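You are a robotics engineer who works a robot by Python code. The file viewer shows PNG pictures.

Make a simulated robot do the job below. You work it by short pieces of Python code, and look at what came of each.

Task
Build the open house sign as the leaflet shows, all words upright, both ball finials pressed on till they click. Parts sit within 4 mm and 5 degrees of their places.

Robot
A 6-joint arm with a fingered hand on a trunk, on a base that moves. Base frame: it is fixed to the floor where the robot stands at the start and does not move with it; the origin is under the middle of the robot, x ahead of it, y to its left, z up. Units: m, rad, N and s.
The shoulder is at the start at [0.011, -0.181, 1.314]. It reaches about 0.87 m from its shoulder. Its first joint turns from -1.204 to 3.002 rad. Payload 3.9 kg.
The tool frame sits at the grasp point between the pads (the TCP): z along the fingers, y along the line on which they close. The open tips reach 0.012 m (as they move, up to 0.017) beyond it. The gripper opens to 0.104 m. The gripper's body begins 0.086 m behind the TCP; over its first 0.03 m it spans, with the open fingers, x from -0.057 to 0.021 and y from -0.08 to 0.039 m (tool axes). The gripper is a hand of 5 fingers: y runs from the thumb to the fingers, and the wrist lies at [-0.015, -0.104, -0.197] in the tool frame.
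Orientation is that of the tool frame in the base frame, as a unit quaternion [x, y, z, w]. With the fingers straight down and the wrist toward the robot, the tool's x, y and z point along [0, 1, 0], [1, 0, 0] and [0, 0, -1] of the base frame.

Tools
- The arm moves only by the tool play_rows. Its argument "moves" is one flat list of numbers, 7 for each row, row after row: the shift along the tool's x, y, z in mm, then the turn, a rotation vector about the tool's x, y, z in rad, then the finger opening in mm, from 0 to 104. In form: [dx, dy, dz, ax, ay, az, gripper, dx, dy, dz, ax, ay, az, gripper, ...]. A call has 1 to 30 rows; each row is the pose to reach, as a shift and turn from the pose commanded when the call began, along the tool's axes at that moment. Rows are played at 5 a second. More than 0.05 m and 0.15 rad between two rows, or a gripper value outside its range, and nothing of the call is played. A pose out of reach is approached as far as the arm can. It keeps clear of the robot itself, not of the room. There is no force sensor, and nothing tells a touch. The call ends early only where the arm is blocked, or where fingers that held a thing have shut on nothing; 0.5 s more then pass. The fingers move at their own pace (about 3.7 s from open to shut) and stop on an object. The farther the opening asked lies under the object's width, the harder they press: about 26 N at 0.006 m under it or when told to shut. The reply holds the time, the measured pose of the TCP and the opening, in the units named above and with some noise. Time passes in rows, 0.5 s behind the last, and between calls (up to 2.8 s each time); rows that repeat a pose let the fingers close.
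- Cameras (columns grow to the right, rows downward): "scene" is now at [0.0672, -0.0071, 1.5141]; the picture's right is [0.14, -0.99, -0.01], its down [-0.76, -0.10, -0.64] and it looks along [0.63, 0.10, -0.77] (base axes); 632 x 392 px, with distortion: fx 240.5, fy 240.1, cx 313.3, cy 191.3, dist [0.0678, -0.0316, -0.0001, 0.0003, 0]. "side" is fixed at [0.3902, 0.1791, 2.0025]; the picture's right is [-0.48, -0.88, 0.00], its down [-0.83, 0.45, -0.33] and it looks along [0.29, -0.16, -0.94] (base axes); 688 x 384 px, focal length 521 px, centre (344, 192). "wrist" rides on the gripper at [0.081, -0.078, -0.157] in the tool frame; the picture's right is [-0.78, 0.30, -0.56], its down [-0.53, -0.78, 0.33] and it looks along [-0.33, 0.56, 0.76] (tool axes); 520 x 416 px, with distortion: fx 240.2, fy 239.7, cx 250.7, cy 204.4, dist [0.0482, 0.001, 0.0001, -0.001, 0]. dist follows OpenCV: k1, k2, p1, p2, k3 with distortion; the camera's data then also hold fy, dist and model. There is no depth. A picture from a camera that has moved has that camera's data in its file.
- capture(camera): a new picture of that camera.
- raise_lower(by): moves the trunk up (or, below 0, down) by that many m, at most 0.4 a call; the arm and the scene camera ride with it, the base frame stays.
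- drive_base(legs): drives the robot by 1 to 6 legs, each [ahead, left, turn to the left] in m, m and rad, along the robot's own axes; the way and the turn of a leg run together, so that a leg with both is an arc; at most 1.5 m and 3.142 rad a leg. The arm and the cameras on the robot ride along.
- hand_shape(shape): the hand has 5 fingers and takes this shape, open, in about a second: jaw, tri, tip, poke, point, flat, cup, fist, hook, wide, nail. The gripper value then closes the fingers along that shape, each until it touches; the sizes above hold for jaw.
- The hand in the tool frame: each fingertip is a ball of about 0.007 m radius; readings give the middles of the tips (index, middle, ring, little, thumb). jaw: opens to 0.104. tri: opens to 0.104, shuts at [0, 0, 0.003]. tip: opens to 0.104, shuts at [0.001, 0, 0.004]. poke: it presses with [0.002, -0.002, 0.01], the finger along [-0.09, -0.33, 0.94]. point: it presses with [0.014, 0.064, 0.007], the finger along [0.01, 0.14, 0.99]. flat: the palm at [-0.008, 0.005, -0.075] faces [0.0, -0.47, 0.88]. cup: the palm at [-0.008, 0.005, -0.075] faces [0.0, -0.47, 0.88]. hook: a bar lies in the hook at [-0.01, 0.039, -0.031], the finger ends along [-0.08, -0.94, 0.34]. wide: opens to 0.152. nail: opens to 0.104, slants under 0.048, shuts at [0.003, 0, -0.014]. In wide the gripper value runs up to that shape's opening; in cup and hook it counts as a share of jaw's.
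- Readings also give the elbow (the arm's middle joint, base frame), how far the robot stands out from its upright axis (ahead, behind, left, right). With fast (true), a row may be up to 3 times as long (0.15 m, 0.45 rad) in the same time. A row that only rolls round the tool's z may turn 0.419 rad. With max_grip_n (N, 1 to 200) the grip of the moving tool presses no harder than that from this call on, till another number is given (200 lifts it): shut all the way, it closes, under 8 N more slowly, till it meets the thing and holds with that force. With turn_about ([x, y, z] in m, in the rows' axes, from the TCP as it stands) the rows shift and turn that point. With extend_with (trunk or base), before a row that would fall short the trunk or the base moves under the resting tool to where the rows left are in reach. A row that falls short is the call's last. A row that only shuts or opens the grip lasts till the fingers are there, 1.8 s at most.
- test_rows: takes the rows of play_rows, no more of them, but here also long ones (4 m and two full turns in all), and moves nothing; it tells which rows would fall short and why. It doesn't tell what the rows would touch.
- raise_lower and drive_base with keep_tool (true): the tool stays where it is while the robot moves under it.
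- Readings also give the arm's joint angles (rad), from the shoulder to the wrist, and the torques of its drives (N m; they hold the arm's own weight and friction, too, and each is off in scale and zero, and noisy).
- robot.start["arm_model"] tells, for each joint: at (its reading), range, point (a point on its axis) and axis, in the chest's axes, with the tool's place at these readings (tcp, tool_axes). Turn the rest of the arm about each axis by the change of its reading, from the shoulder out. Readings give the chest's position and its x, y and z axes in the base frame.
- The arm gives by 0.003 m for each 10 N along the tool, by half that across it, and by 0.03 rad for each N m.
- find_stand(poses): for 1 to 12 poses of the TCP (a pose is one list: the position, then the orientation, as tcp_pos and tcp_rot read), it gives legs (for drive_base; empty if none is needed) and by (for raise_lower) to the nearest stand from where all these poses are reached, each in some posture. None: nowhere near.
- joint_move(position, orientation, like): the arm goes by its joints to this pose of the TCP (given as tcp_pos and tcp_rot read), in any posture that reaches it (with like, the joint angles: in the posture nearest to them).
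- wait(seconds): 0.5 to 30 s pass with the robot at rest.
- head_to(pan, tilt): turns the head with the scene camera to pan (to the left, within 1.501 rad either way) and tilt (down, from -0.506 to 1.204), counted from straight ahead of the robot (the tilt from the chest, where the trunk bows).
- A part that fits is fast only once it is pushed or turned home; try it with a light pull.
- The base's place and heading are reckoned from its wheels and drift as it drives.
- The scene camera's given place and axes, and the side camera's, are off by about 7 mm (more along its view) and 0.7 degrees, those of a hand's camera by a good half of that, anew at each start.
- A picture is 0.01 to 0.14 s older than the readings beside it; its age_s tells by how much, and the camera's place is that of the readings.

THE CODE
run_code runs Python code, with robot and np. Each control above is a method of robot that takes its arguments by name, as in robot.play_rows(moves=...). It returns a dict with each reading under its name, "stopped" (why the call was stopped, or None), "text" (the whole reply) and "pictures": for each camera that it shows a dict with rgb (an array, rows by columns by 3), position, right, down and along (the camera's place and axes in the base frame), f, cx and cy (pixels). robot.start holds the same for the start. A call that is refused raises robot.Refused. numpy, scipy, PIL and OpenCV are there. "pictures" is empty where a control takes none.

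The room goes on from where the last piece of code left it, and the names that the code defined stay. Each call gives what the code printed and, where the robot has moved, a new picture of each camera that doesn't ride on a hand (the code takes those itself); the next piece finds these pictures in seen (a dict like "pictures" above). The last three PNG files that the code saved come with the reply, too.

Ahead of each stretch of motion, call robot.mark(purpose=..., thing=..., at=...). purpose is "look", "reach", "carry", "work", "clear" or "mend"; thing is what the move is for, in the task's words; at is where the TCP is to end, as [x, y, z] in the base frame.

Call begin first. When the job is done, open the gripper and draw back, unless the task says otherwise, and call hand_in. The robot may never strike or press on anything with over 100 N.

Request:
begin()

```text
The code runs in /workdir/runs/start0.
clock: 0.0
tcp_pos: [0.4579, -0.3598, 1.0671]
tcp_rot: [0.707, 0.708, 0.001, -0.003]
grip_width: 0.1036
shape: jaw
fingertips: [[0.0066, 0.0578, 0.0031], [-0.0115, 0.0589, 0.0047], [-0.0279, 0.0584, -0.0001], [-0.0429, 0.0567, -0.0185], [0.0, -0.0591, 0.0028]]
joint angles: [0.293, 0.677, 0.0, 2.138, 0.628, -1.676, 0.342]
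joint torques: [15.84, 7.37, 0.54, 4.12, -0.8, 0.47, -0.15]
elbow: [0.1122, -0.3915, 1.075]
trunk travel left (down, up): [-0.416, 0.041]
robot x, y, heading: [-0.0012, -0.0011, -0.0]
stands out: [0.535, 0.285, 0.284, 0.478]
chest position: [-0.0341, -0.016, 1.3149]
chest axes: [[1.0, -0.0001, -0.0011], [0.0002, 0.9999, 0.0121], [0.0011, -0.0121, 0.9999]]
head pan, tilt: [0.141, 0.88]
at 0 s; pictures: scene, side
```

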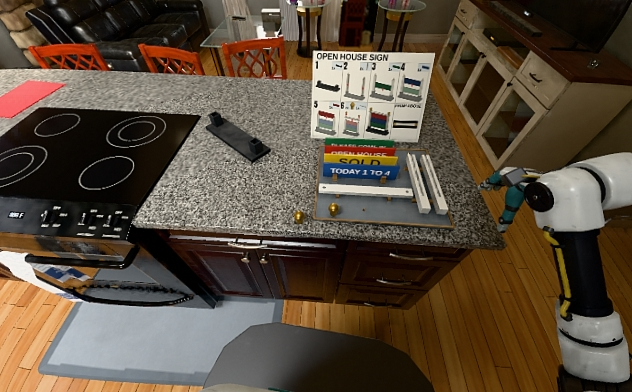

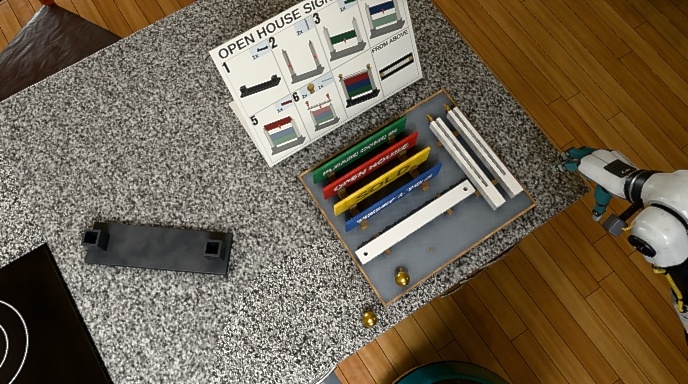

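```python
from PIL import Image
import cv2
print(robot.start.keys())
print(robot.start['arm_model'])
def up(rgb, box, k, name):
    x0,y0,x1,y1=box
    im=Image.fromarray(rgb[y0:y1,x0:x1]).resize(((x1-x0)*k,(y1-y0)*k),Image.LANCZOS); im.save(name)
P=robot.start['pictures']
for k,v in P.items(): print(k,{a:b for a,b in v.items() if a!='rgb'})
up(P['side']['rgb'],(200,0,440,175),5,'a.png')
up(P['scene']['rgb'],(300,40,450,150),8,'b.png')
up(P['side']['rgb'],(290,80,550,340),4,'c.png')
```

```text
dict_keys(['stopped', 'text', 'clock', 'tcp_pos', 'tcp_rot', 'grip_width', 'shape', 'fingertips', 'joint angles', 'joint torques', 'elbow', 'trunk travel left (down, up)', 'robot x, y, heading', 'stands out', 'chest position', 'chest axes', 'head pan, tilt', 'pictures', 'arm_model'])
{'at': [0.29339, 0.67789, 0.0, 2.1382, 0.62832, -1.67604, 0.34156], 'range': [[-1.15192, 2.96706], [-0.40143, 2.56563], [0.0, 0.0], [0.03491, 2.51327], [-2.86234, 2.86234], [-2.00713, 2.00713], [-3.00197, 3.00197]], 'point': [[0.0456, -0.0957, 0.0013], [0.0456, -0.1654, 0.0021], [0.0676, -0.2285, -0.0712], [0.1477, -0.3758, -0.2339], [0.2355, -0.3583, -0.1861], [0.394, -0.3452, -0.0412], [0.4269, -0.346, -0.0853]], 'axis': [[0.0, -0.9999, 0.0121], [-0.9585, -0.0034, -0.2852], [0.0, 0.0, 0.0], [-0.1789, -0.7716, 0.6105], [0.6889, 0.3448, 0.6376], [0.2682, -0.9384, 0.2177], [0.5974, -0.0154, -0.8018]], 'slides': [False, False, False, False, False, False, False], 'tcp': [0.4974, -0.334, -0.2393], 'tool_axes': [[0.0004, 0.9998, -0.0188], [1.0, -0.0005, -0.0056], [-0.0056, -0.0188, -0.9998]]}
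scene {'position': array([ 0.0672, -0.0071,  1.5141]), 'right': array([ 0.1401, -0.9901, -0.0122]), 'down': array([-0.7631, -0.1002, -0.6384]), 'along': array([ 0.6308,  0.0987, -0.7696]), 'f': 240.5, 'cx': 313.3, 'cy': 191.3, 'fy': 240.1, 'dist': array([ 0.0678, -0.0316, -0.0001,  0.0003,  0.    ]), 'model': 'radial', 'age_s': 0.076}
wrist {'position': array([ 0.3804, -0.2798,  1.2256]), 'right': array([ 0.2963, -0.78  ,  0.5511]), 'down': array([-0.7786, -0.5315, -0.3337]), 'along': array([ 0.5532, -0.3302, -0.7648]), 'f': 240.2, 'cx': 250.7, 'cy': 204.4, 'fy': 239.7, 'dist': array([ 0.0482,  0.001 ,  0.0001, -0.001 ,  0.    ]), 'model': 'radial', 'age_s': 0.08}
side {'position': array([0.3902, 0.1791, 2.0025]), 'right': array([-0.4784, -0.8782,  0.    ]), 'down': array([-0.8295,  0.4518, -0.3283]), 'along': array([ 0.2883, -0.1571, -0.9446]), 'f': 520.9, 'cx': 344.0, 'cy': 192.0, 'age_s': 0.093}
at 0 s; pictures: a.png, b.png, c.png
```

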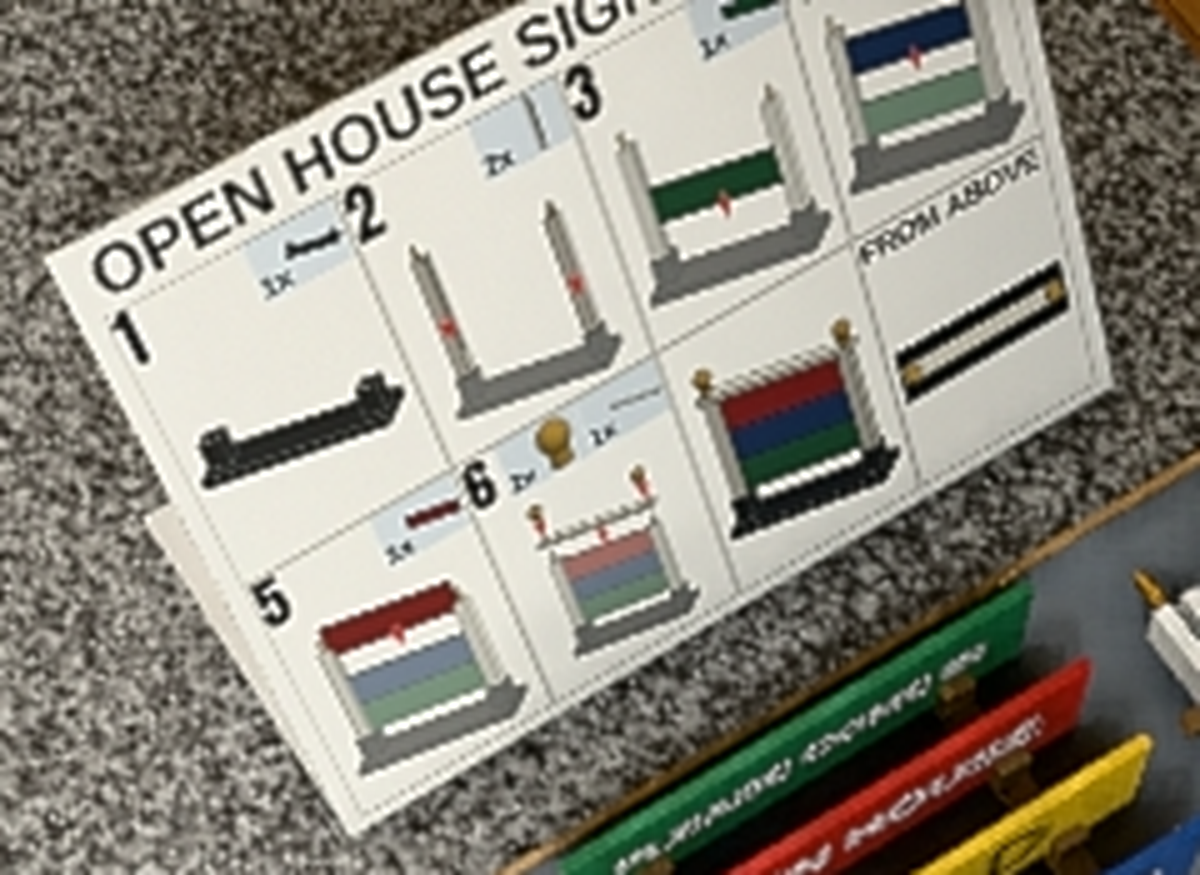

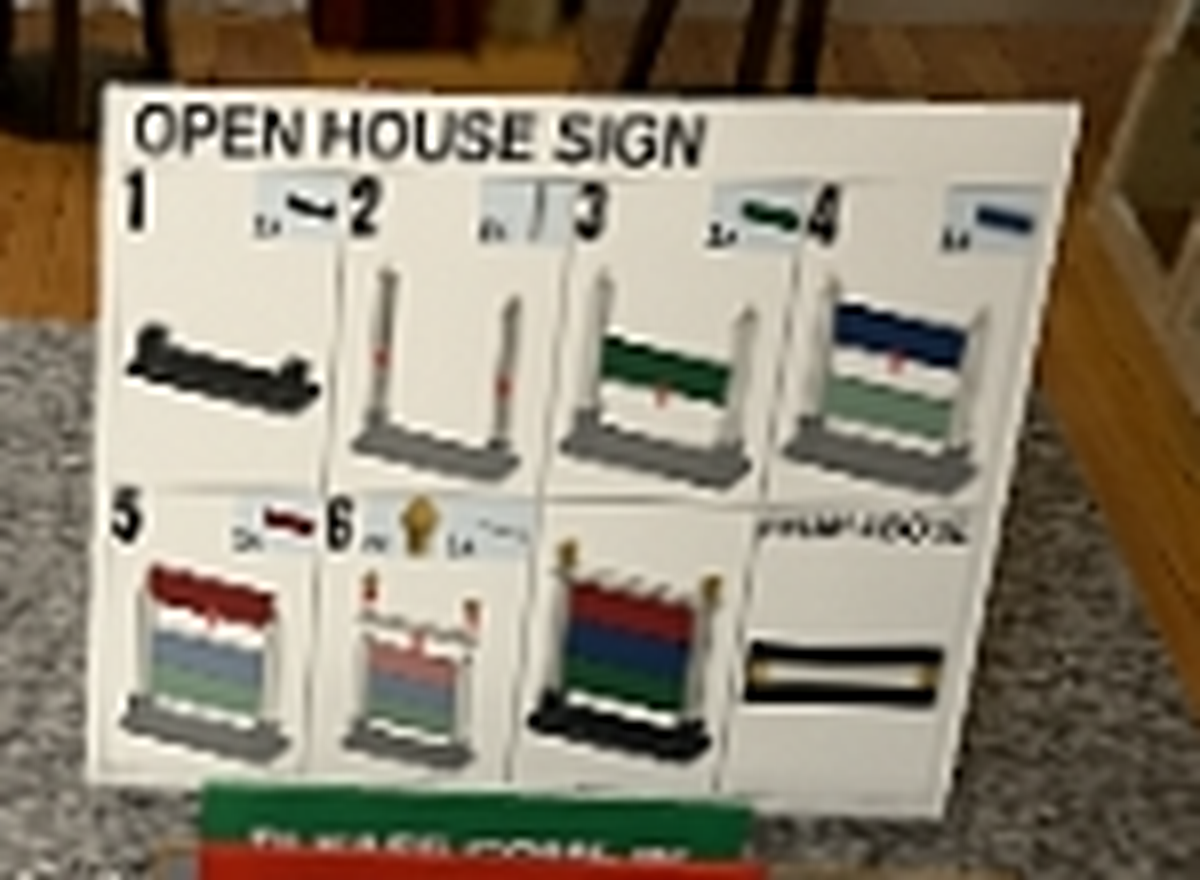

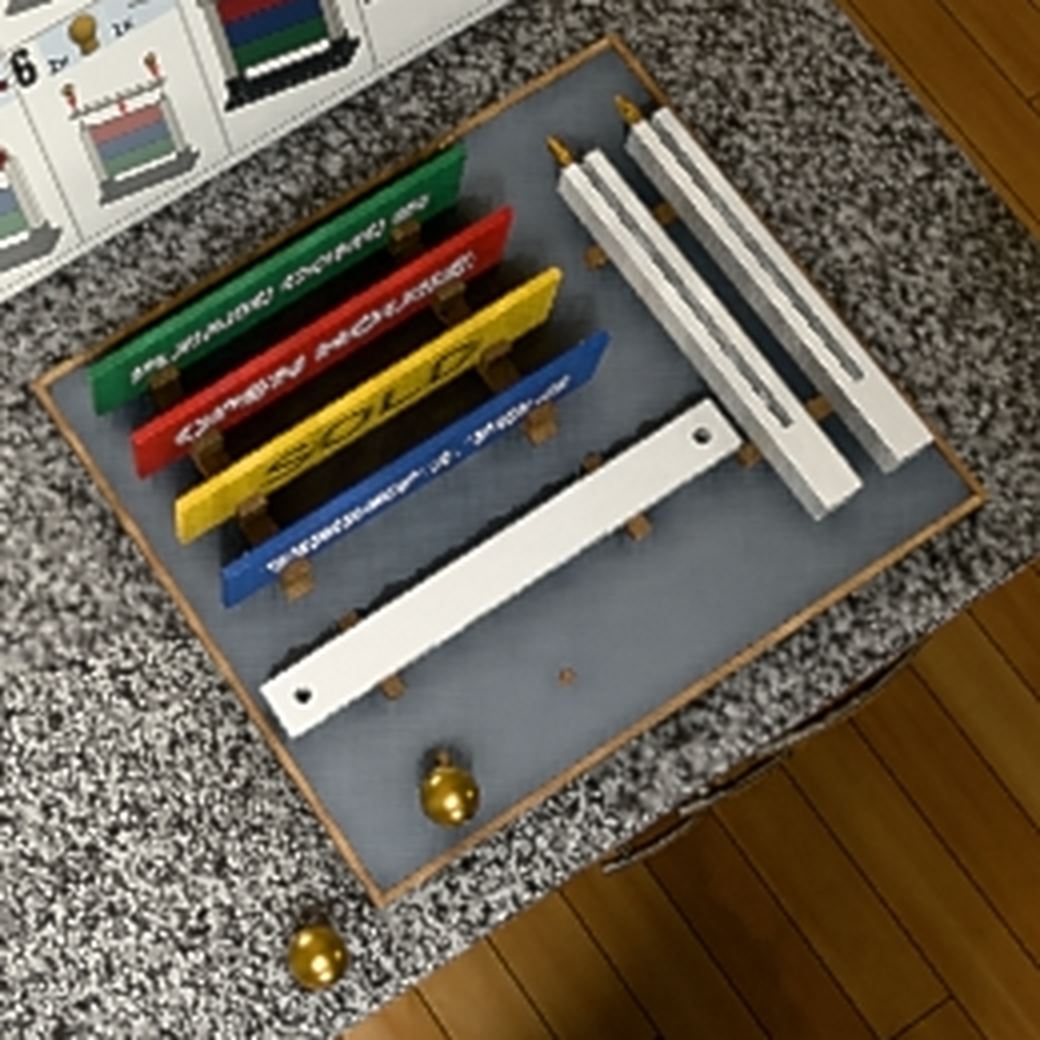

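```python
def cap(cam,n=6):
    L=[robot.capture(camera=cam) for _ in range(n)]
    p=dict(L[-1]['pictures'][cam])
    p['rgb']=np.mean([l['pictures'][cam]['rgb'].astype(float) for l in L],0).round().astype(np.uint8)
    for k in ['position','right','down','along']:
        p[k]=np.mean([l['pictures'][cam][k] for l in L],0)
    p['reading']={k:v for k,v in L[-1].items() if k!='pictures'}
    return p
S0=cap('side',8); C0=cap('scene',8); W0=cap('wrist',8)
print(W0['reading'])
up(C0['rgb'],(280,130,470,240),6,'a.png')
up(S0['rgb'],(70,205,250,290),7,'b.png')
up(W0['rgb'],(0,0,520,416),2,'c.png')
```

```text
{'stopped': None, 'text': 'taken', 'taken': ''}
at 0 s; pictures: a.png, b.png, c.png
```

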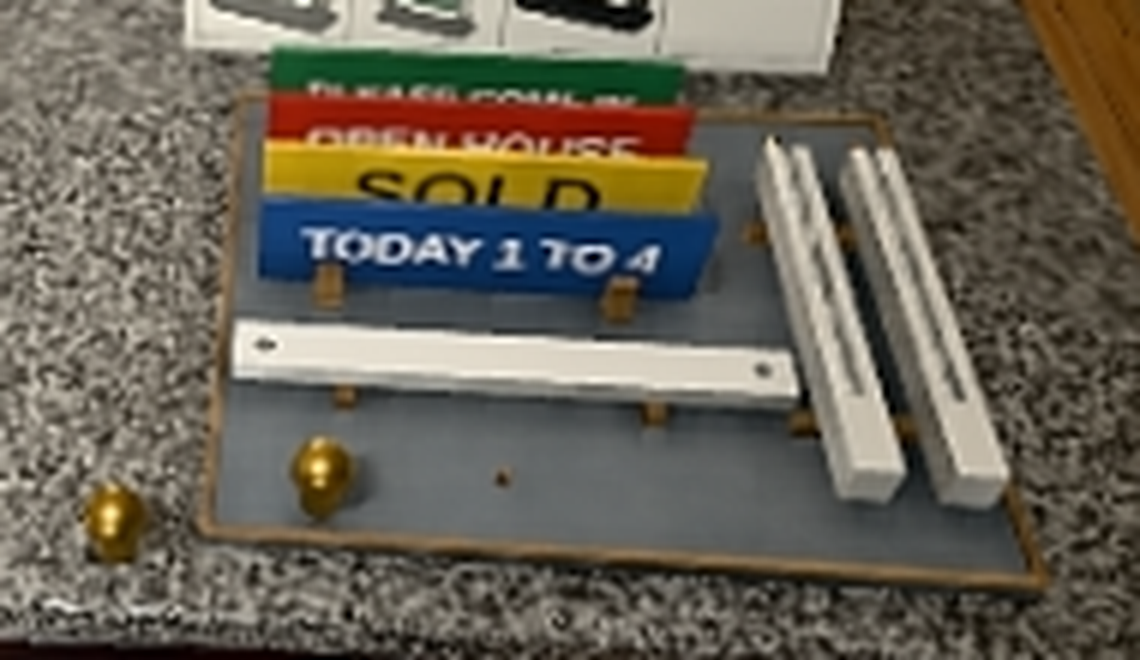

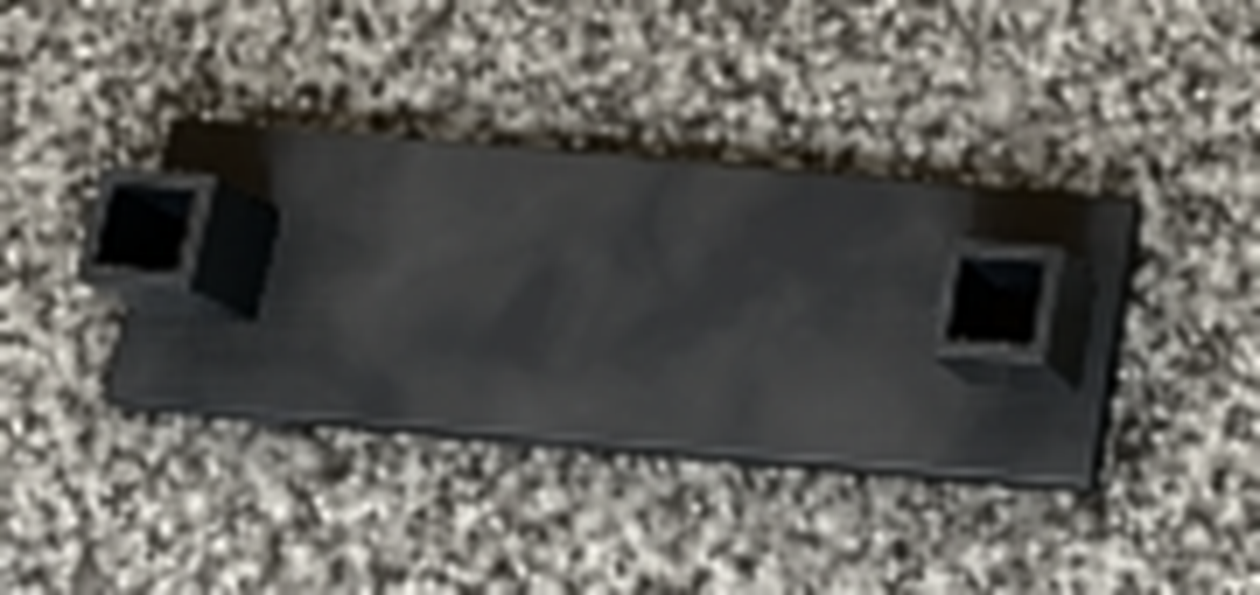

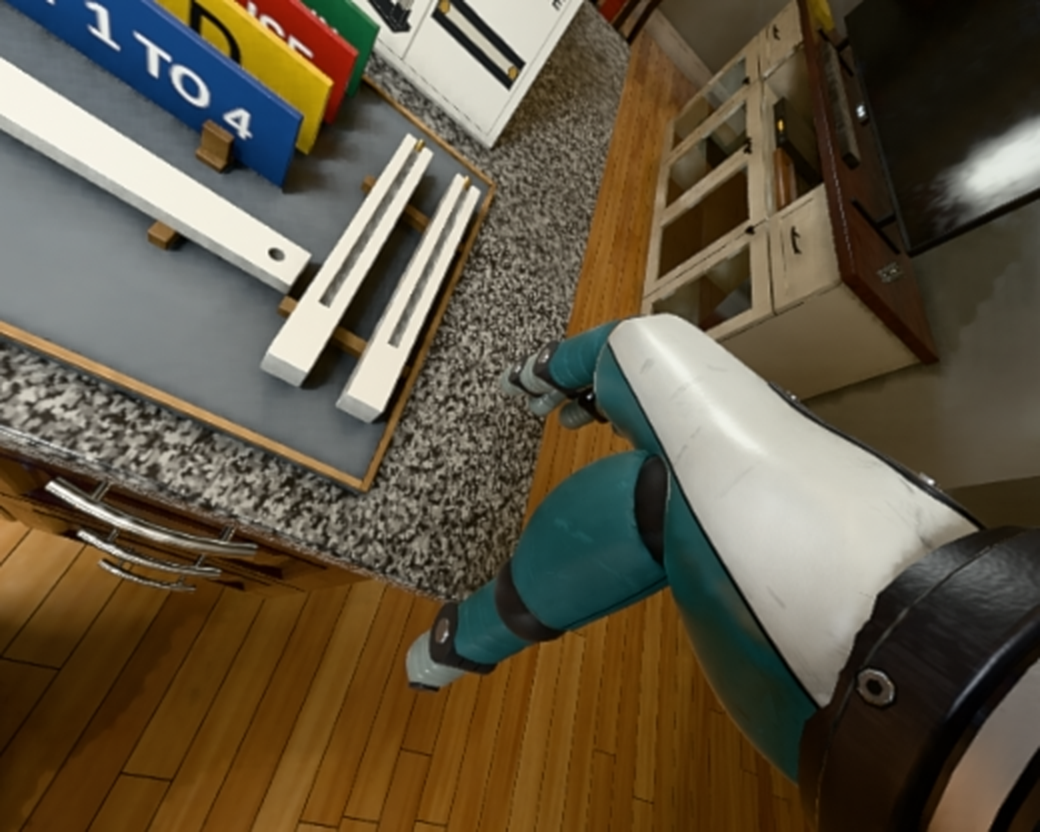

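```python
from PIL import ImageDraw
from scipy.spatial.transform import Rotation as Rot
from scipy.optimize import least_squares
np.set_printoptions(precision=4,suppress=True,linewidth=160)
def grid(rgb,box,k,name,step=10,pts=None,lines=None,gamma=1.0):
    x0,y0,x1,y1=box
    a=(255*(rgb[y0:y1,x0:x1]/255.)**gamma).astype(np.uint8)
    im=Image.fromarray(a).resize(((x1-x0)*k,(y1-y0)*k),Image.BICUBIC)
    d=ImageDraw.Draw(im)
    T=lambda u,v:((u-x0+.5)*k,(v-y0+.5)*k)
    if step:
      for u in range((x0+step-1)//step*step,x1,step):
        X=T(u,0)[0]; d.line([(X,0),(X,8)],fill=(0,255,255)); d.text((X+2,8),str(u),fill=(0,255,255))
        for v in range((y0+step-1)//step*step,y1,step):
            X,Y=T(u,v); d.rectangle([X-1,Y-1,X,Y],fill=(0,255,255))
      for v in range((y0+step-1)//step*step,y1,step):
        Y=T(0,v)[1]; d.line([(0,Y),(8,Y)],fill=(0,255,255)); d.text((10,Y-5),str(v),fill=(0,255,255))
    if pts is not None:
        for p in pts:
            X,Y=T(*p); d.line([(X-4,Y),(X+4,Y)],fill=(255,0,255)); d.line([(X,Y-4),(X,Y+4)],fill=(255,0,255))
    if lines is not None:
        for l in lines: d.line([T(*p) for p in l],fill=(255,0,255))
    im.save(name)
def camR(p): return np.stack([p['right'],p['down'],p['along']],1)
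def Kd(p):
    return np.array([[p['f'],0,p['cx']],[0,p.get('fy',p['f']),p['cy']],[0,0,1.]]), np.array(p.get('dist',np.zeros(5)),float)
def proj(p,X):
    X=np.atleast_2d(np.array(X,float)); K,d=Kd(p)
    c=(X-p['position'])@camR(p)
    x=c[:,0]/c[:,2]; y=c[:,1]/c[:,2]; r2=x*x+y*y
    s=1+d[0]*r2+d[1]*r2**2+d[4]*r2**3
    xd=x*s+2*d[2]*x*y+d[3]*(r2+2*x*x); yd=y*s+d[2]*(r2+2*y*y)+2*d[3]*x*y
    return np.stack([K[0,0]*xd+K[0,2],K[1,1]*yd+K[1,2]],1)
def ray(p,uv):
    K,d=Kd(p)
    n=cv2.undistortPointsIter(np.array(uv,float).reshape(-1,1,2),K,d,None,None,(3,50,1e-9)).reshape(-1,2)
    r=np.c_[n,np.ones(len(n))]@camR(p).T
    return r/np.linalg.norm(r,axis=1,keepdims=True)
def onz(p,uv,z):
    r=ray(p,uv); return p['position']+r*((z-p['position'][2])/r[:,2])[:,None]
def tri(obs):
    A=np.zeros((3,3));b=np.zeros(3)
    for p,uv in obs:
        r=ray(p,uv)[0]; M=np.eye(3)-np.outer(r,r); A+=M; b+=M@p['position']
    X=np.linalg.solve(A,b)
    return X,[np.round(proj(p,X)[0]-uv,1) for p,uv in obs]
grid(W0['rgb'],(110,55,260,255),6,'a.png')
grid(S0['rgb'],(410,80,545,220),8,'b.png')
grid(C0['rgb'],(385,140,465,235),12,'c.png')
```

```text
at 0 s; pictures: a.png, b.png, c.png
```

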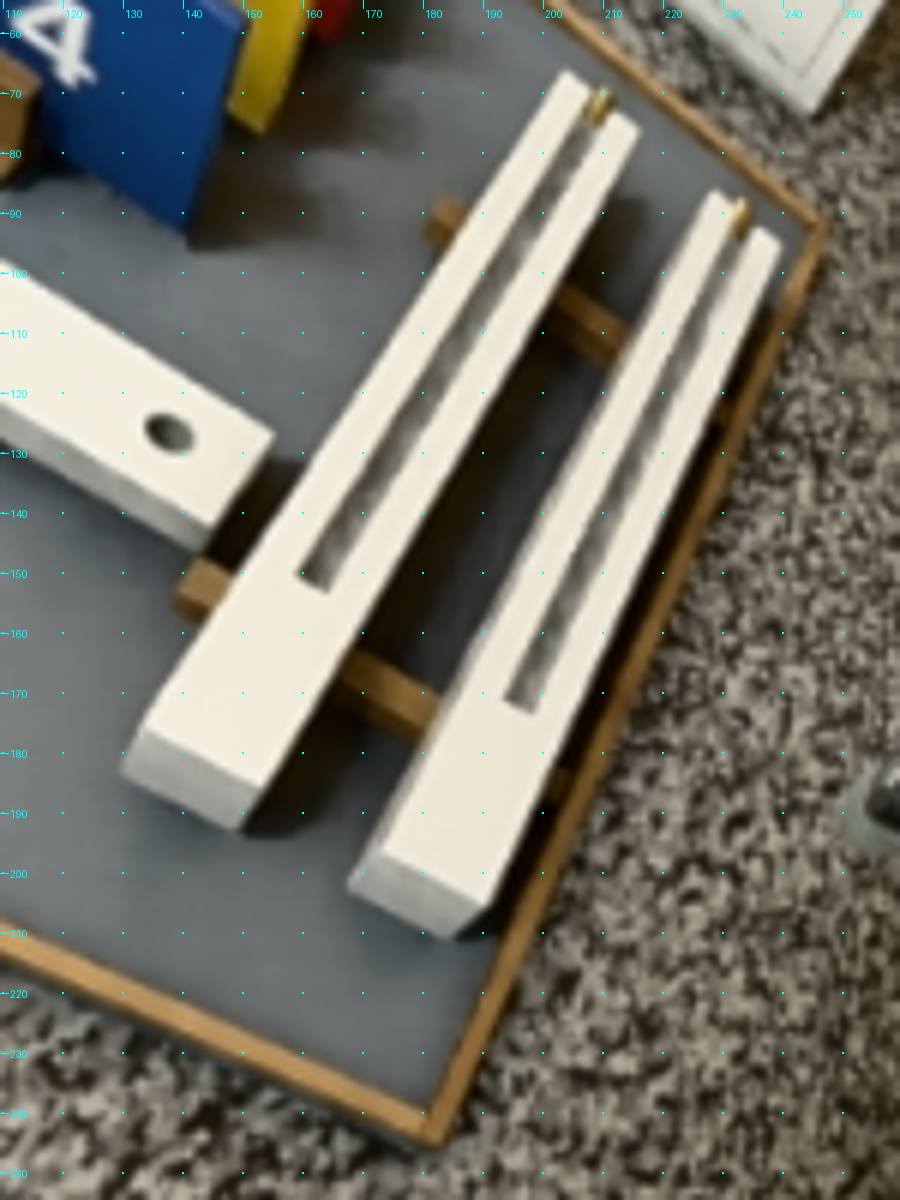

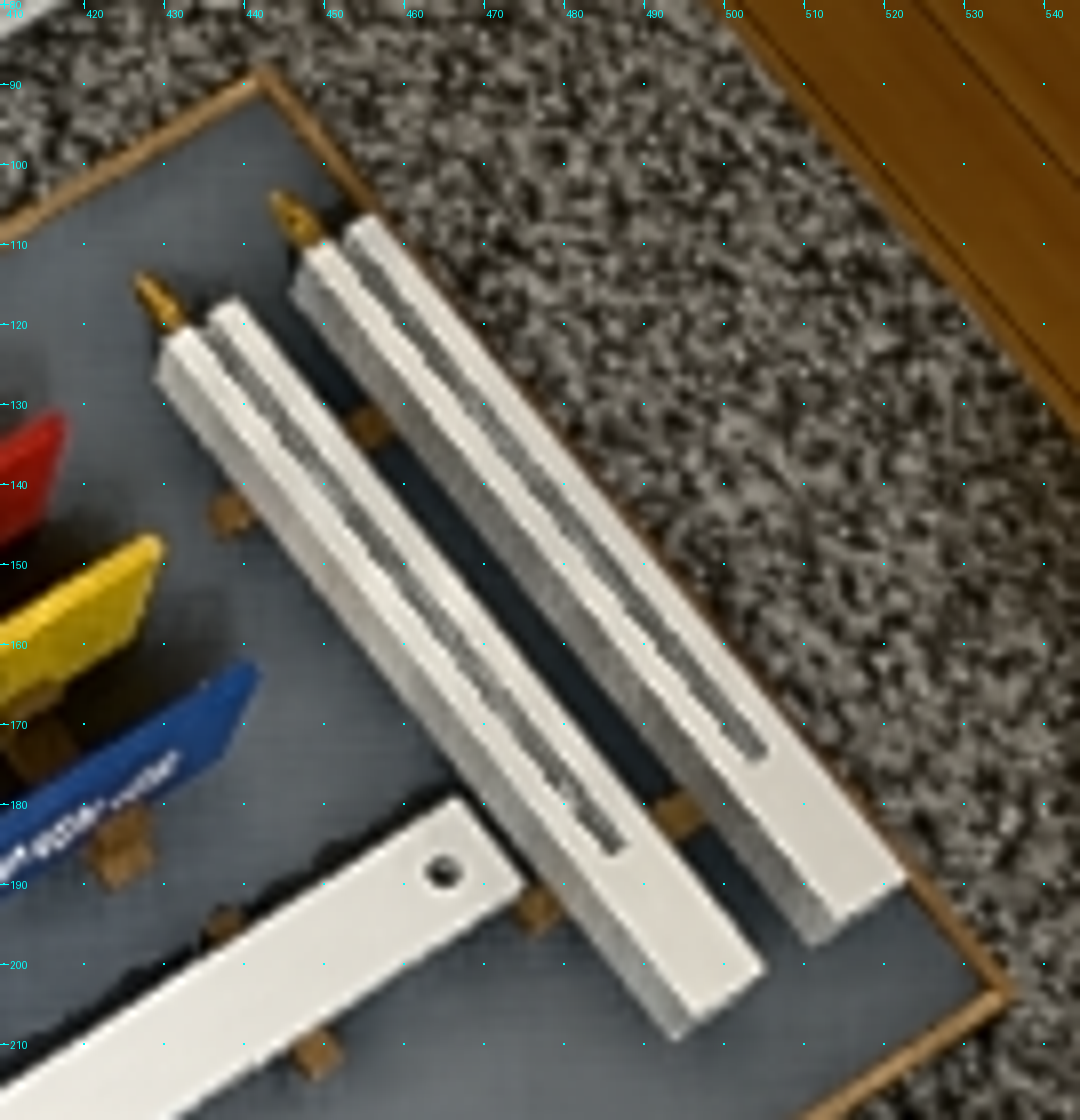

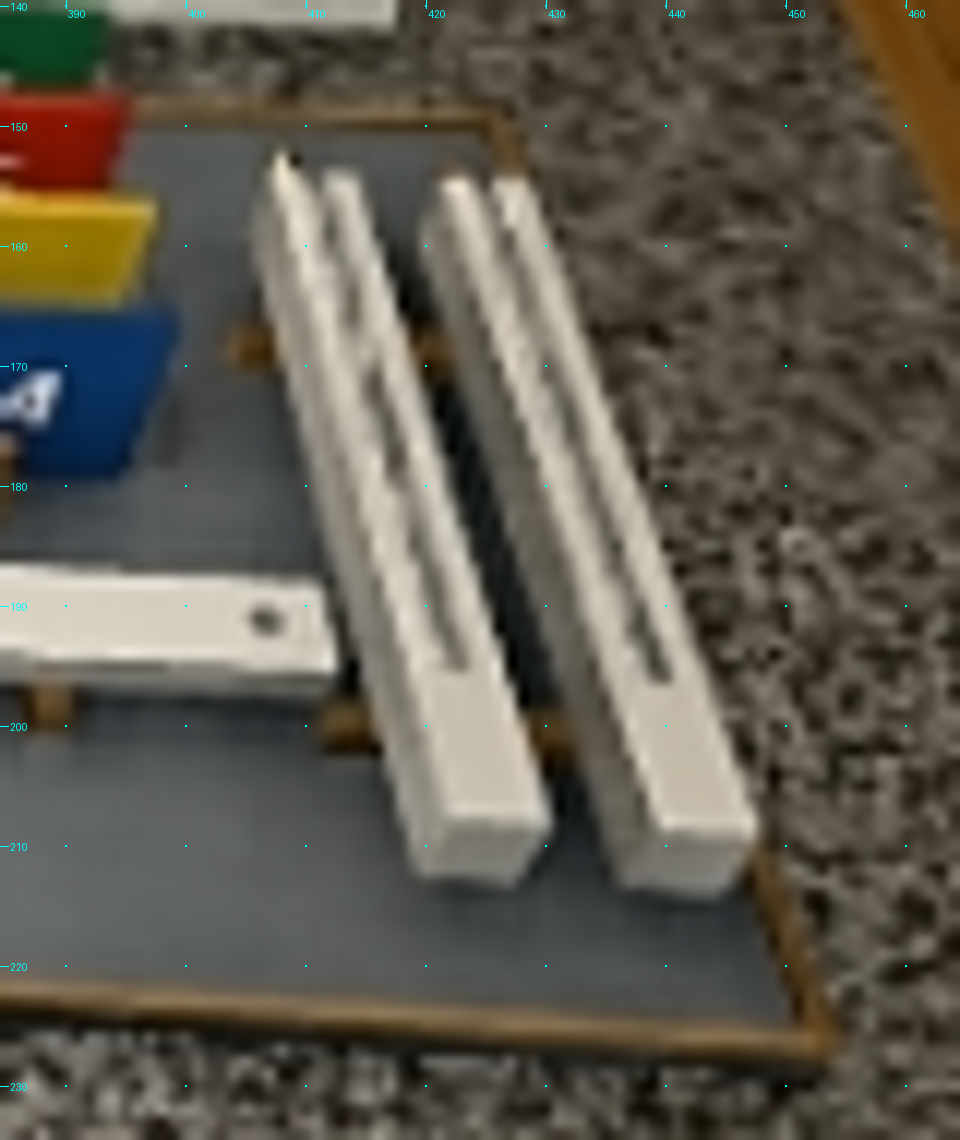

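```python
grid(S0['rgb'],(290,105,450,340),5,'a.png')
grid(C0['rgb'],(285,130,405,230),10,'b.png')
grid(C0['rgb'],(198,105,278,168),14,'c.png',gamma=0.6)
```

```text
at 0 s; pictures: a.png, b.png, c.png
```

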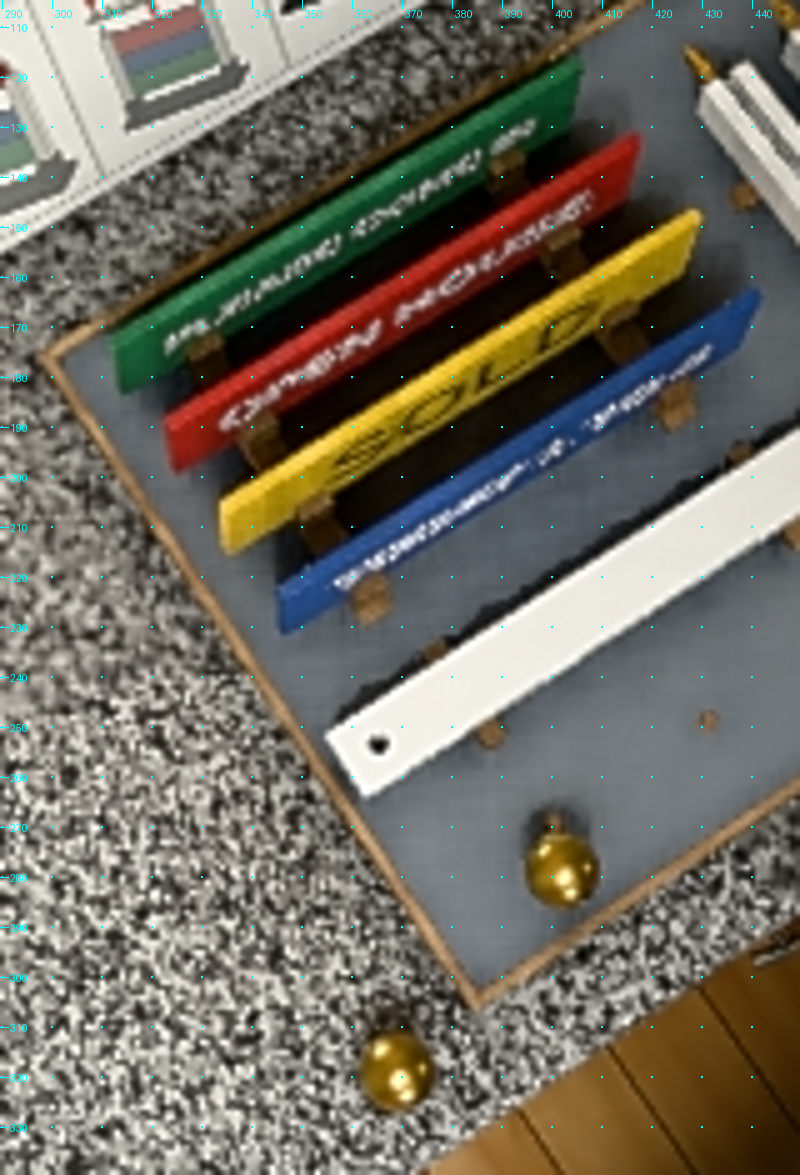

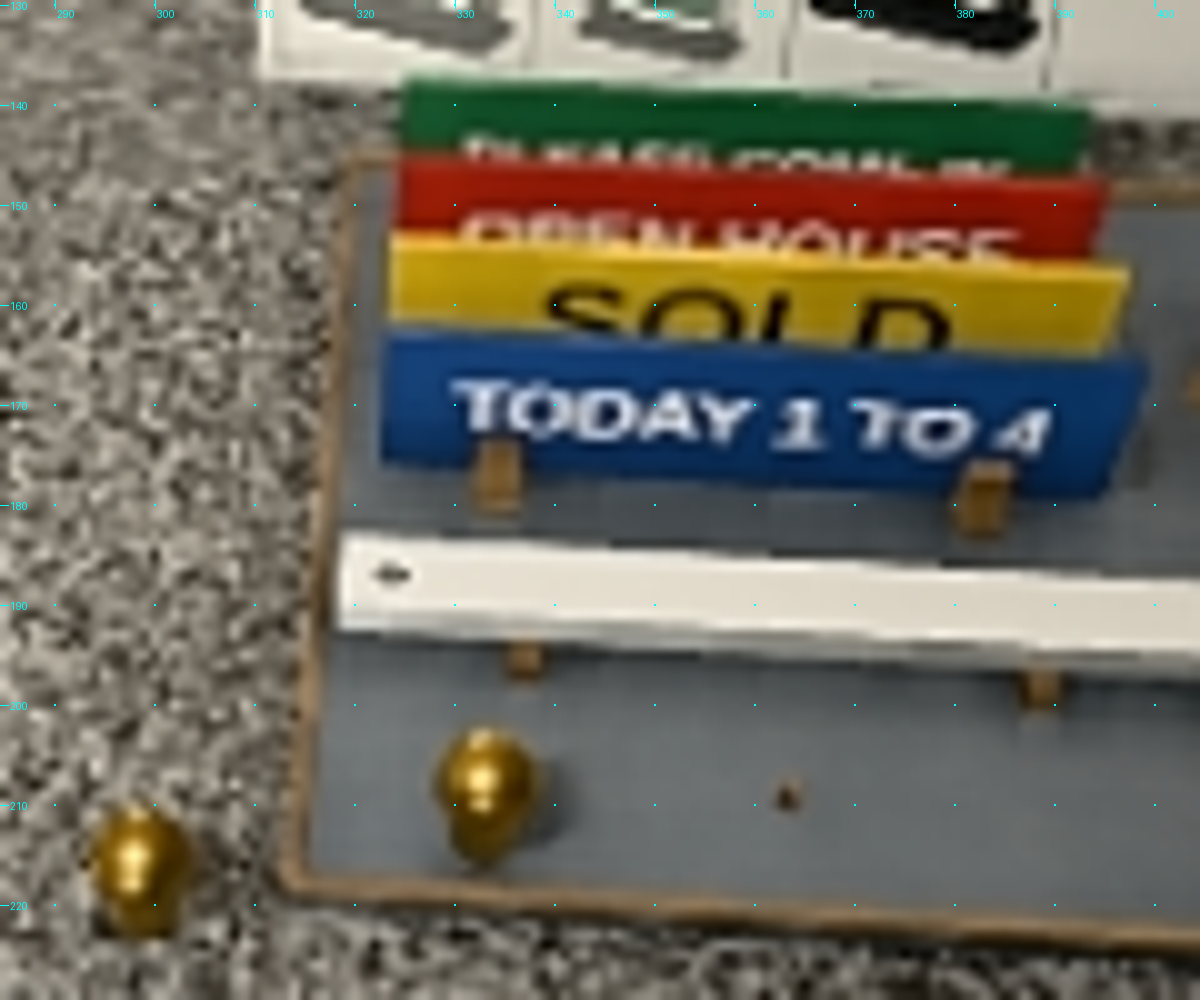

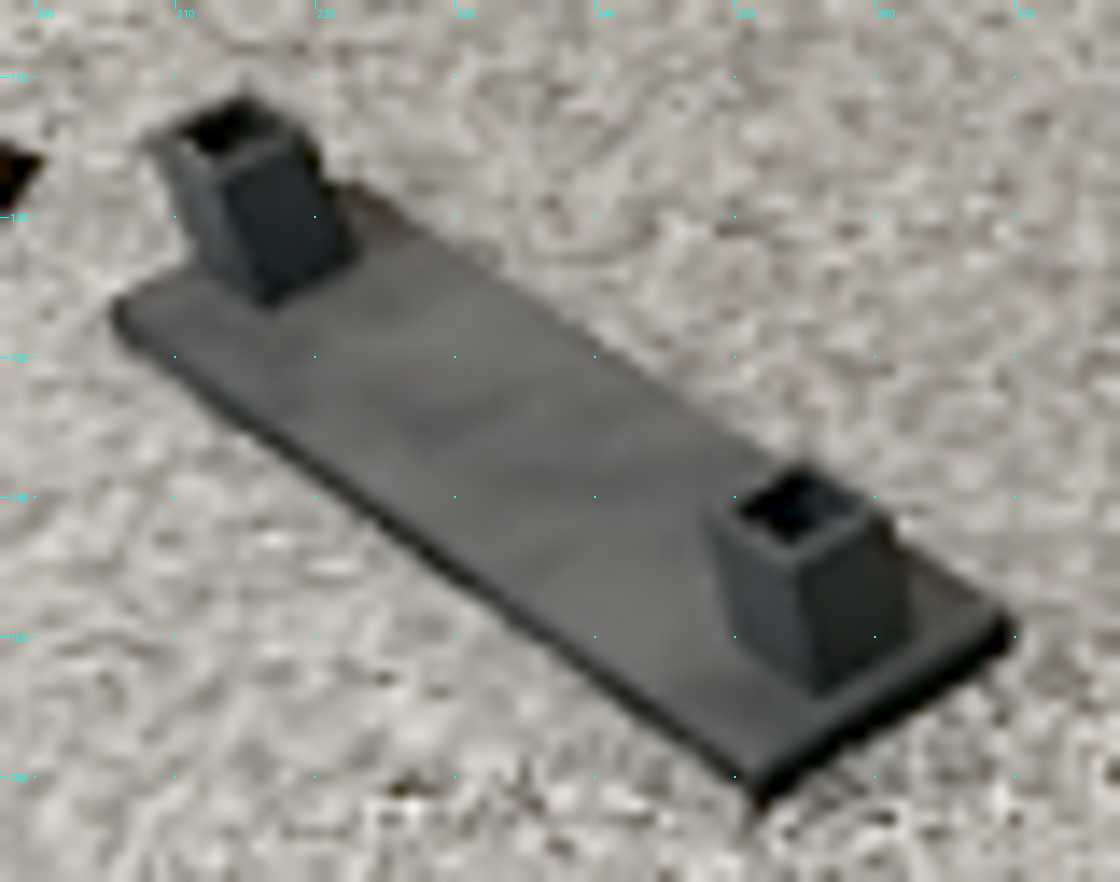

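```python
grid(S0['rgb'],(75,215,240,282),8,'a.png',gamma=0.6)
grid(W0['rgb'],(0,0,300,180),4,'b.png')
grid(S0['rgb'],(305,105,445,240),8,'c.png')
```

```text
at 0 s; pictures: a.png, b.png, c.png
```

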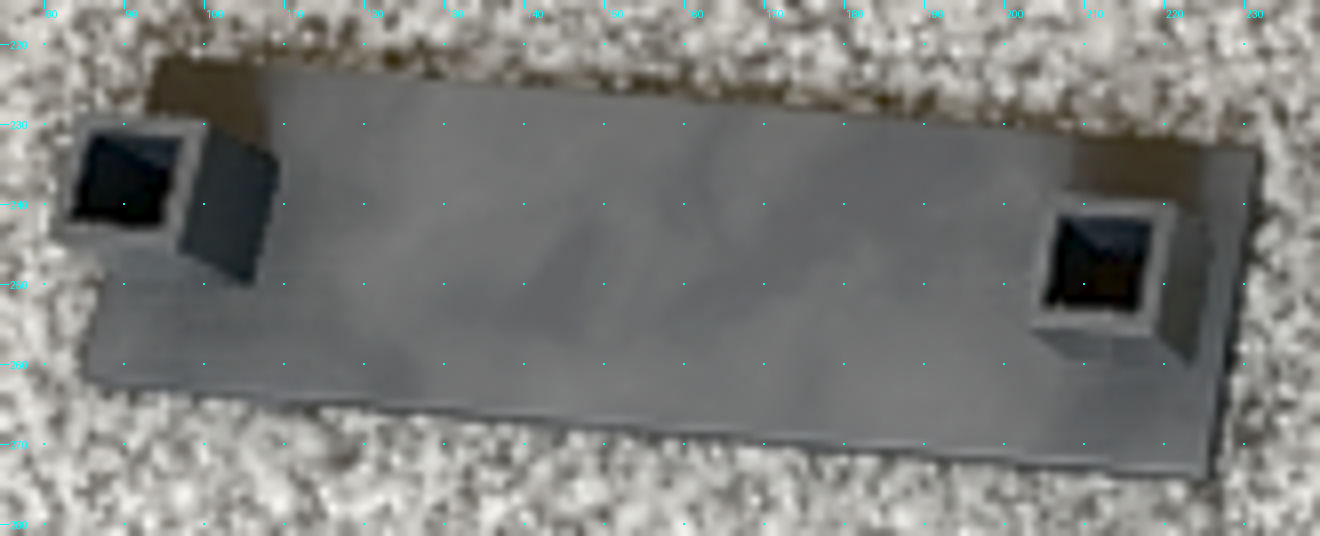

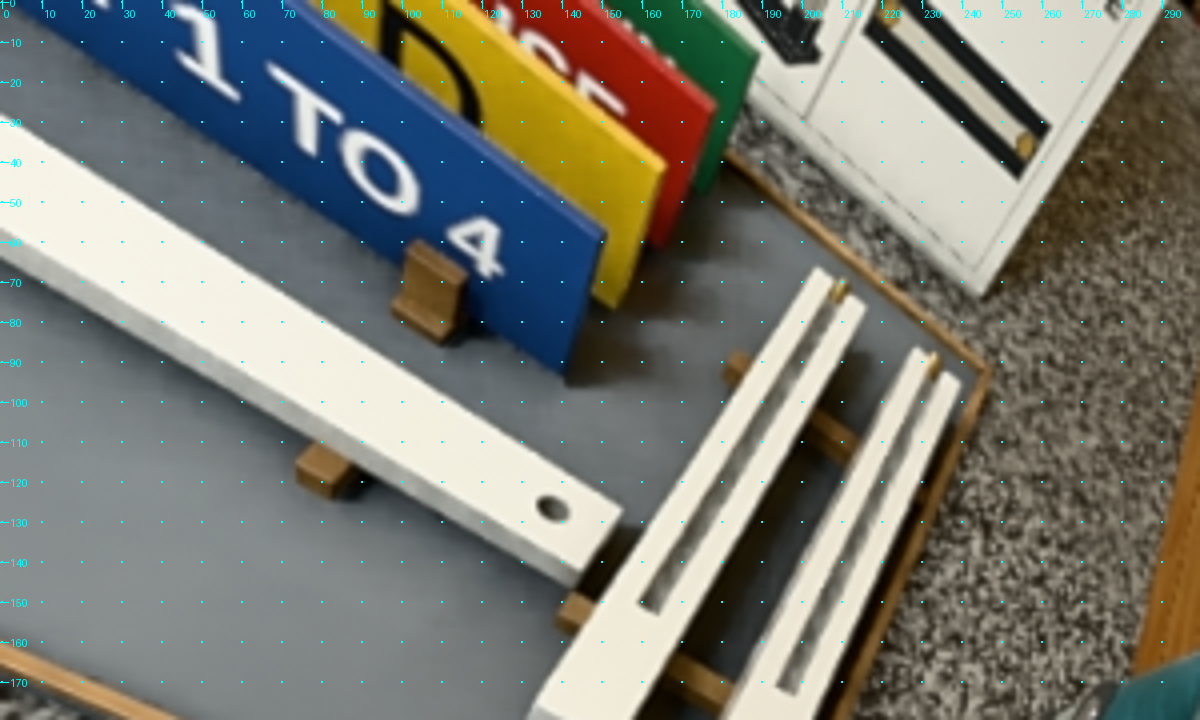

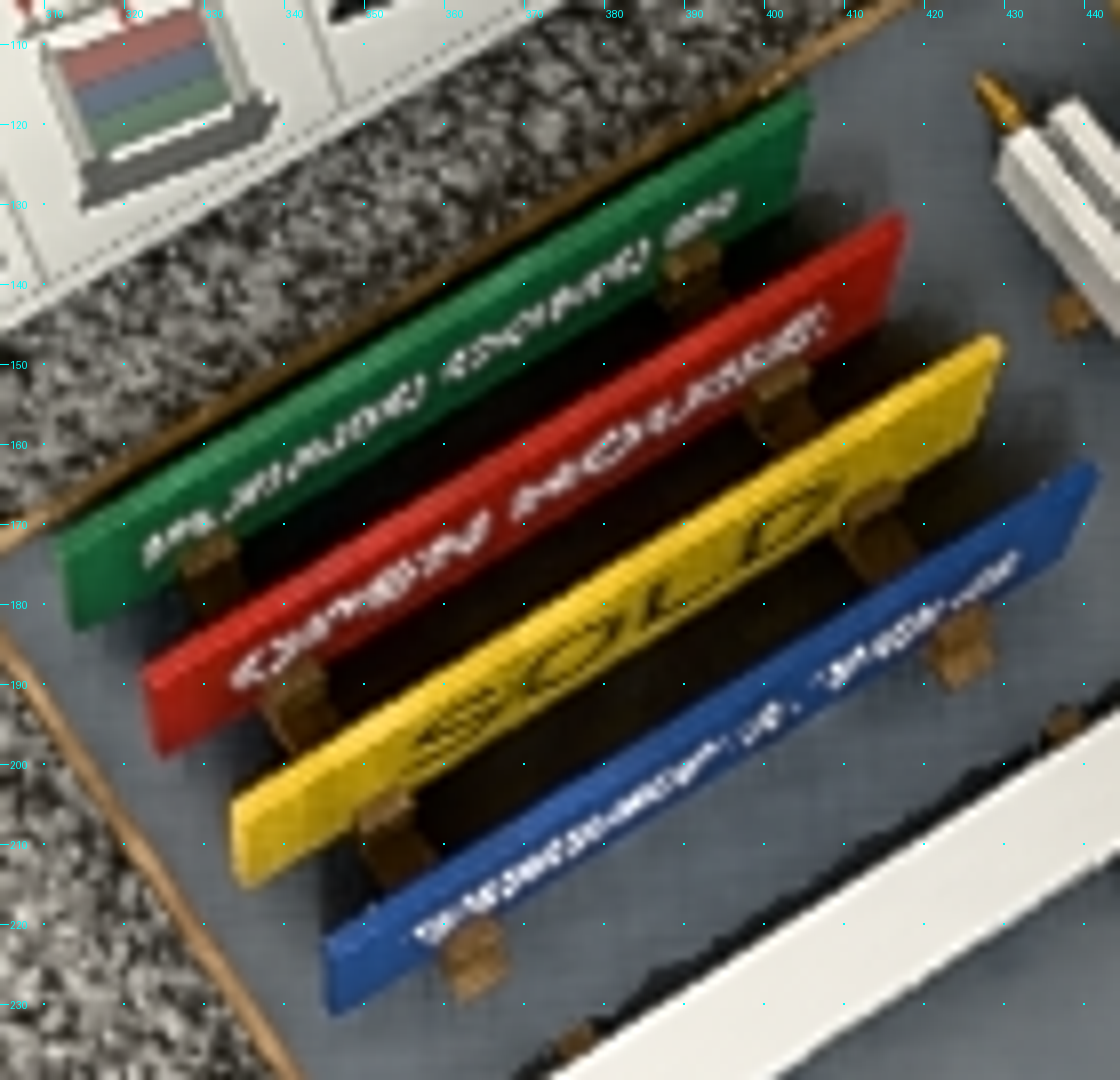

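```python
OB={'W0':dict(A_ntl=(133.7,176.7),A_ntr=(153.3,186.5),A_nbl=(129.5,182.8),A_nbr=(148.7,193.2),A_ftl=(203.7,66.2),A_ftr=(216.2,76.2),B_ntl=(172.5,196.2),B_ntr=(191.2,204.8),B_nbl=(167.2,202),B_ftl=(228.7,86.2),B_ftr=(240,95),r_hr=(137.75,126.6),r_fr=(155.3,126.7),r_nr=(145,142.5),t_nr=(182.8,245.3),t_fr=(247.8,92.5),A_g=(161.5,152.2),B_g=(196,172.5),
  blue_tr=(150.3,58.3),yel_tr=(165.3,40.7),red_tr=(178,25.7),gr_tr=(189,13.2),blue_br=(140.5,93.5),leaf_br=(244.5,73.8)),
'S0':dict(A_ntl=(497,206.5),A_ntr=(505.4,200.75),A_nbl=(493.9,209.75),A_ftl=(430.4,122.1),A_ftr=(439,116.4),B_ntl=(514.9,194.75),B_ntr=(523.25,189.25),B_nbl=(511.5,198),B_ftl=(447.4,111.25),B_ftr=(456,105.9),r_hr=(464.9,188.4),r_fr=(466.6,178.75),r_nr=(475.1,190),t_nr=(536.75,203.9),t_fr=(442.5,87.75),A_g=(486.9,186.1),B_g=(504.6,174.4),
  r_hl=(365.4,253.4),r_fl=(354.5,251.9),r_nl=(362.1,264.1),ball1=(401.9,278.5),ball2=(368.9,318.9),t_nl=(384.9,306.5),t_fl=(297.5,175.5),peg=(431.1,248.3),
  n_t=(205.75,239.1),n_r=(221.1,239.75),n_b=(219,256.25),n_l=(202.9,255.4),f_t=(84.75,228.75),f_r=(100.5,229.5),f_b=(96.9,245.5),f_l=(80.75,244.5),p_r=(231.6,233.25),p_b=(225.5,274.25),p_l=(84.5,262),p_t=(94.1,222),
  blue_tr=(441.2,163),yel_tr=(429.2,147.2),red_tr=(417.3,131.8),gr_tr=(405.6,116.6),blue_br=(437,174),blue_tl=(345.3,222.6),yel_tl=(333.6,205.2),red_tl=(322.6,188.6),gr_tl=(311.6,172.2),blue_bl=(346.4,231.5)),
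'C0':dict(A_ntl=(422,207.7),A_ntr=(430.4,207.9),A_nbl=(419.2,212.7),A_nbr=(427.4,213.2),A_ftl=(407.2,153.7),A_ftr=(414.1,153.8),B_ntl=(439.5,208.5),B_ntr=(447.8,208.8),B_nbl=(436.2,213.6),B_ftl=(421.3,154.2),B_ftr=(428.3,154.3),r_hr=(406.6,191.2),r_fr=(411.3,187.8),r_nr=(412.8,195.5),t_nr=(454.3,227.2),t_fr=(427,148.5),
  r_hl=(323.6,186.8),r_fl=(318.7,182.9),r_nl=(318.3,192),ball1=(333.1,207.3),ball2=(298.6,215.3),t_nl=(312.5,218.3),t_fl=(319,145),peg=(363.3,208.5),
  n_t=(255,137.2),n_r=(260.7,140.9),n_b=(254.3,144.9),n_l=(248.1,141.1),f_t=(215,111.1),f_r=(219.3,113.8),f_b=(213.2,117.2),f_l=(208.2,114.4),p_r=(269.8,148.2),p_b=(251.4,160.1),p_l=(205.4,126.1),p_t=(222.9,117.5),
  blue_tr=(399.3,165.8),yel_tr=(397.5,156.8),red_tr=(395.5,148.2),gr_tr=(393.6,140.8),blue_br=(394.6,179.3),blue_tl=(322.8,162.5),yel_tl=(323.6,153.5),red_tl=(324.3,145.4),gr_tl=(325,138),blue_bl=(322.6,175.8))}
PIC={'W0':W0,'S0':S0,'C0':C0}
CAL={'W':np.zeros(6),'S':np.zeros(6),'C':np.zeros(6)}
def cor(p,c):
    q=dict(p); R=camR(p); U,_,Vt=np.linalg.svd(R); R=U@Vt
    q['position']=p['position']+R@c[:3]; R2=R@Rot.from_rotvec(c[3:]).as_matrix()
    q['right'],q['down'],q['along']=R2.T
    return q
def BA():
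    names=sorted({n for v in OB for n in OB[v] if sum(n in OB[w] for w in OB)>1})
    X0=np.array([tri([(cor(PIC[v],CAL[v[0]]),OB[v][n]) for v in OB if n in OB[v]])[0] for n in names])
    idx={n:i for i,n in enumerate(names)}
    sig={'W':np.array([.0025,.0025,.003,.0045,.0045,.0045]),'S':np.array([.004,.004,.007,.008,.008,.008]),'C':np.array([.004,.004,.007,.008,.008,.008])}
    def res(x):
        c={'W':x[:6],'S':x[6:12],'C':x[12:18]}; X=x[18:].reshape(-1,3); r=[c[k]/sig[k] for k in c]
        for v in OB:
            ns=[n for n in OB[v] if n in idx]
            r.append(((proj(cor(PIC[v],c[v[0]]),X[[idx[n] for n in ns]])-np.array([OB[v][n] for n in ns]))/0.4).ravel())
        return np.concatenate(r)
    s=least_squares(res,np.r_[CAL['W'],CAL['S'],CAL['C'],X0.ravel()],loss='soft_l1',f_scale=2,x_scale=0.01)
    x=s.x; CAL.update(W=x[:6],S=x[6:12],C=x[12:18]); print(CAL,'rms',np.sqrt(np.mean(s.fun[18:]**2))*.4)
    return {n:x[18:].reshape(-1,3)[i] for n,i in idx.items()}
PT=BA()
for n,X in PT.items(): print(n,X)
```

```text
{'W': array([-0.0003, -0.    ,  0.0016, -0.0021,  0.0013, -0.0006]), 'S': array([ 0.0005,  0.0027,  0.0012, -0.0081, -0.0032,  0.0062]), 'C': array([ 0.0005, -0.0034, -0.008 ,  0.0063, -0.0006, -0.0055])} rms 0.16451035477090725
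A_ftl [ 0.7512 -0.2334  0.9545]
A_ftr [ 0.7536 -0.2569  0.9544]
A_g [ 0.5656 -0.2592  0.9538]
A_nbl [ 0.5173 -0.2506  0.9335]
A_nbr [ 0.5197 -0.2742  0.9306]
A_ntl [ 0.5172 -0.252   0.954 ]
A_ntr [ 0.519  -0.2744  0.9547]
B_ftl [ 0.756  -0.2813  0.9536]
B_ftr [ 0.7577 -0.3046  0.9542]
B_g [ 0.5693 -0.3073  0.9535]
B_nbl [ 0.5205 -0.2979  0.9337]
B_ntl [ 0.5197 -0.2979  0.9571]
B_ntr [ 0.5227 -0.3215  0.9566]
ball1 [0.484  0.0001 0.9543]
ball2 [0.4479 0.0965 0.9458]
blue_bl [0.628  0.0478 0.9314]
blue_br [ 0.6471 -0.1909  0.9272]
blue_tl [0.6321 0.0482 0.9891]
blue_tr [ 0.6486 -0.1903  0.9875]
f_b [0.8321 0.504  0.9836]
f_l [0.8504 0.5323 0.9818]
f_r [0.8591 0.4865 0.9843]
f_t [0.8772 0.5143 0.9821]
gr_tl [0.7621 0.0565 0.9859]
gr_tr [ 0.7767 -0.1807  0.9878]
n_b [0.6952 0.2993 0.981 ]
n_l [0.7121 0.3267 0.9814]
n_r [0.7242 0.2826 0.9785]
n_t [0.7401 0.3088 0.9797]
p_b [0.6685 0.3094 0.9334]
p_l [0.8314 0.5529 0.9383]
p_r [0.7414 0.2617 0.9332]
p_t [0.9035 0.5066 0.9369]
peg [ 0.5111 -0.0902  0.9288]
r_fl [0.5786 0.0558 0.9481]
r_fr [ 0.6018 -0.2343  0.9431]
r_hl [0.5651 0.0378 0.9473]
r_hr [ 0.5856 -0.2192  0.943 ]
r_nl [0.5509 0.0531 0.9357]
r_nr [ 0.5722 -0.2367  0.9419]
red_tl [0.7183 0.0538 0.9883]
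red_tr [ 0.7336 -0.1839  0.989 ]
t_fl [0.7913 0.0805 0.9286]
t_fr [ 0.8239 -0.318   0.9236]
t_nl [0.4541 0.0555 0.9301]
t_nr [ 0.4844 -0.3424  0.9249]
yel_tl [0.6758 0.0511 0.9888]
yel_tr [ 0.691  -0.1872  0.9888]
at 0 s; pictures: none, as the robot has not moved
```

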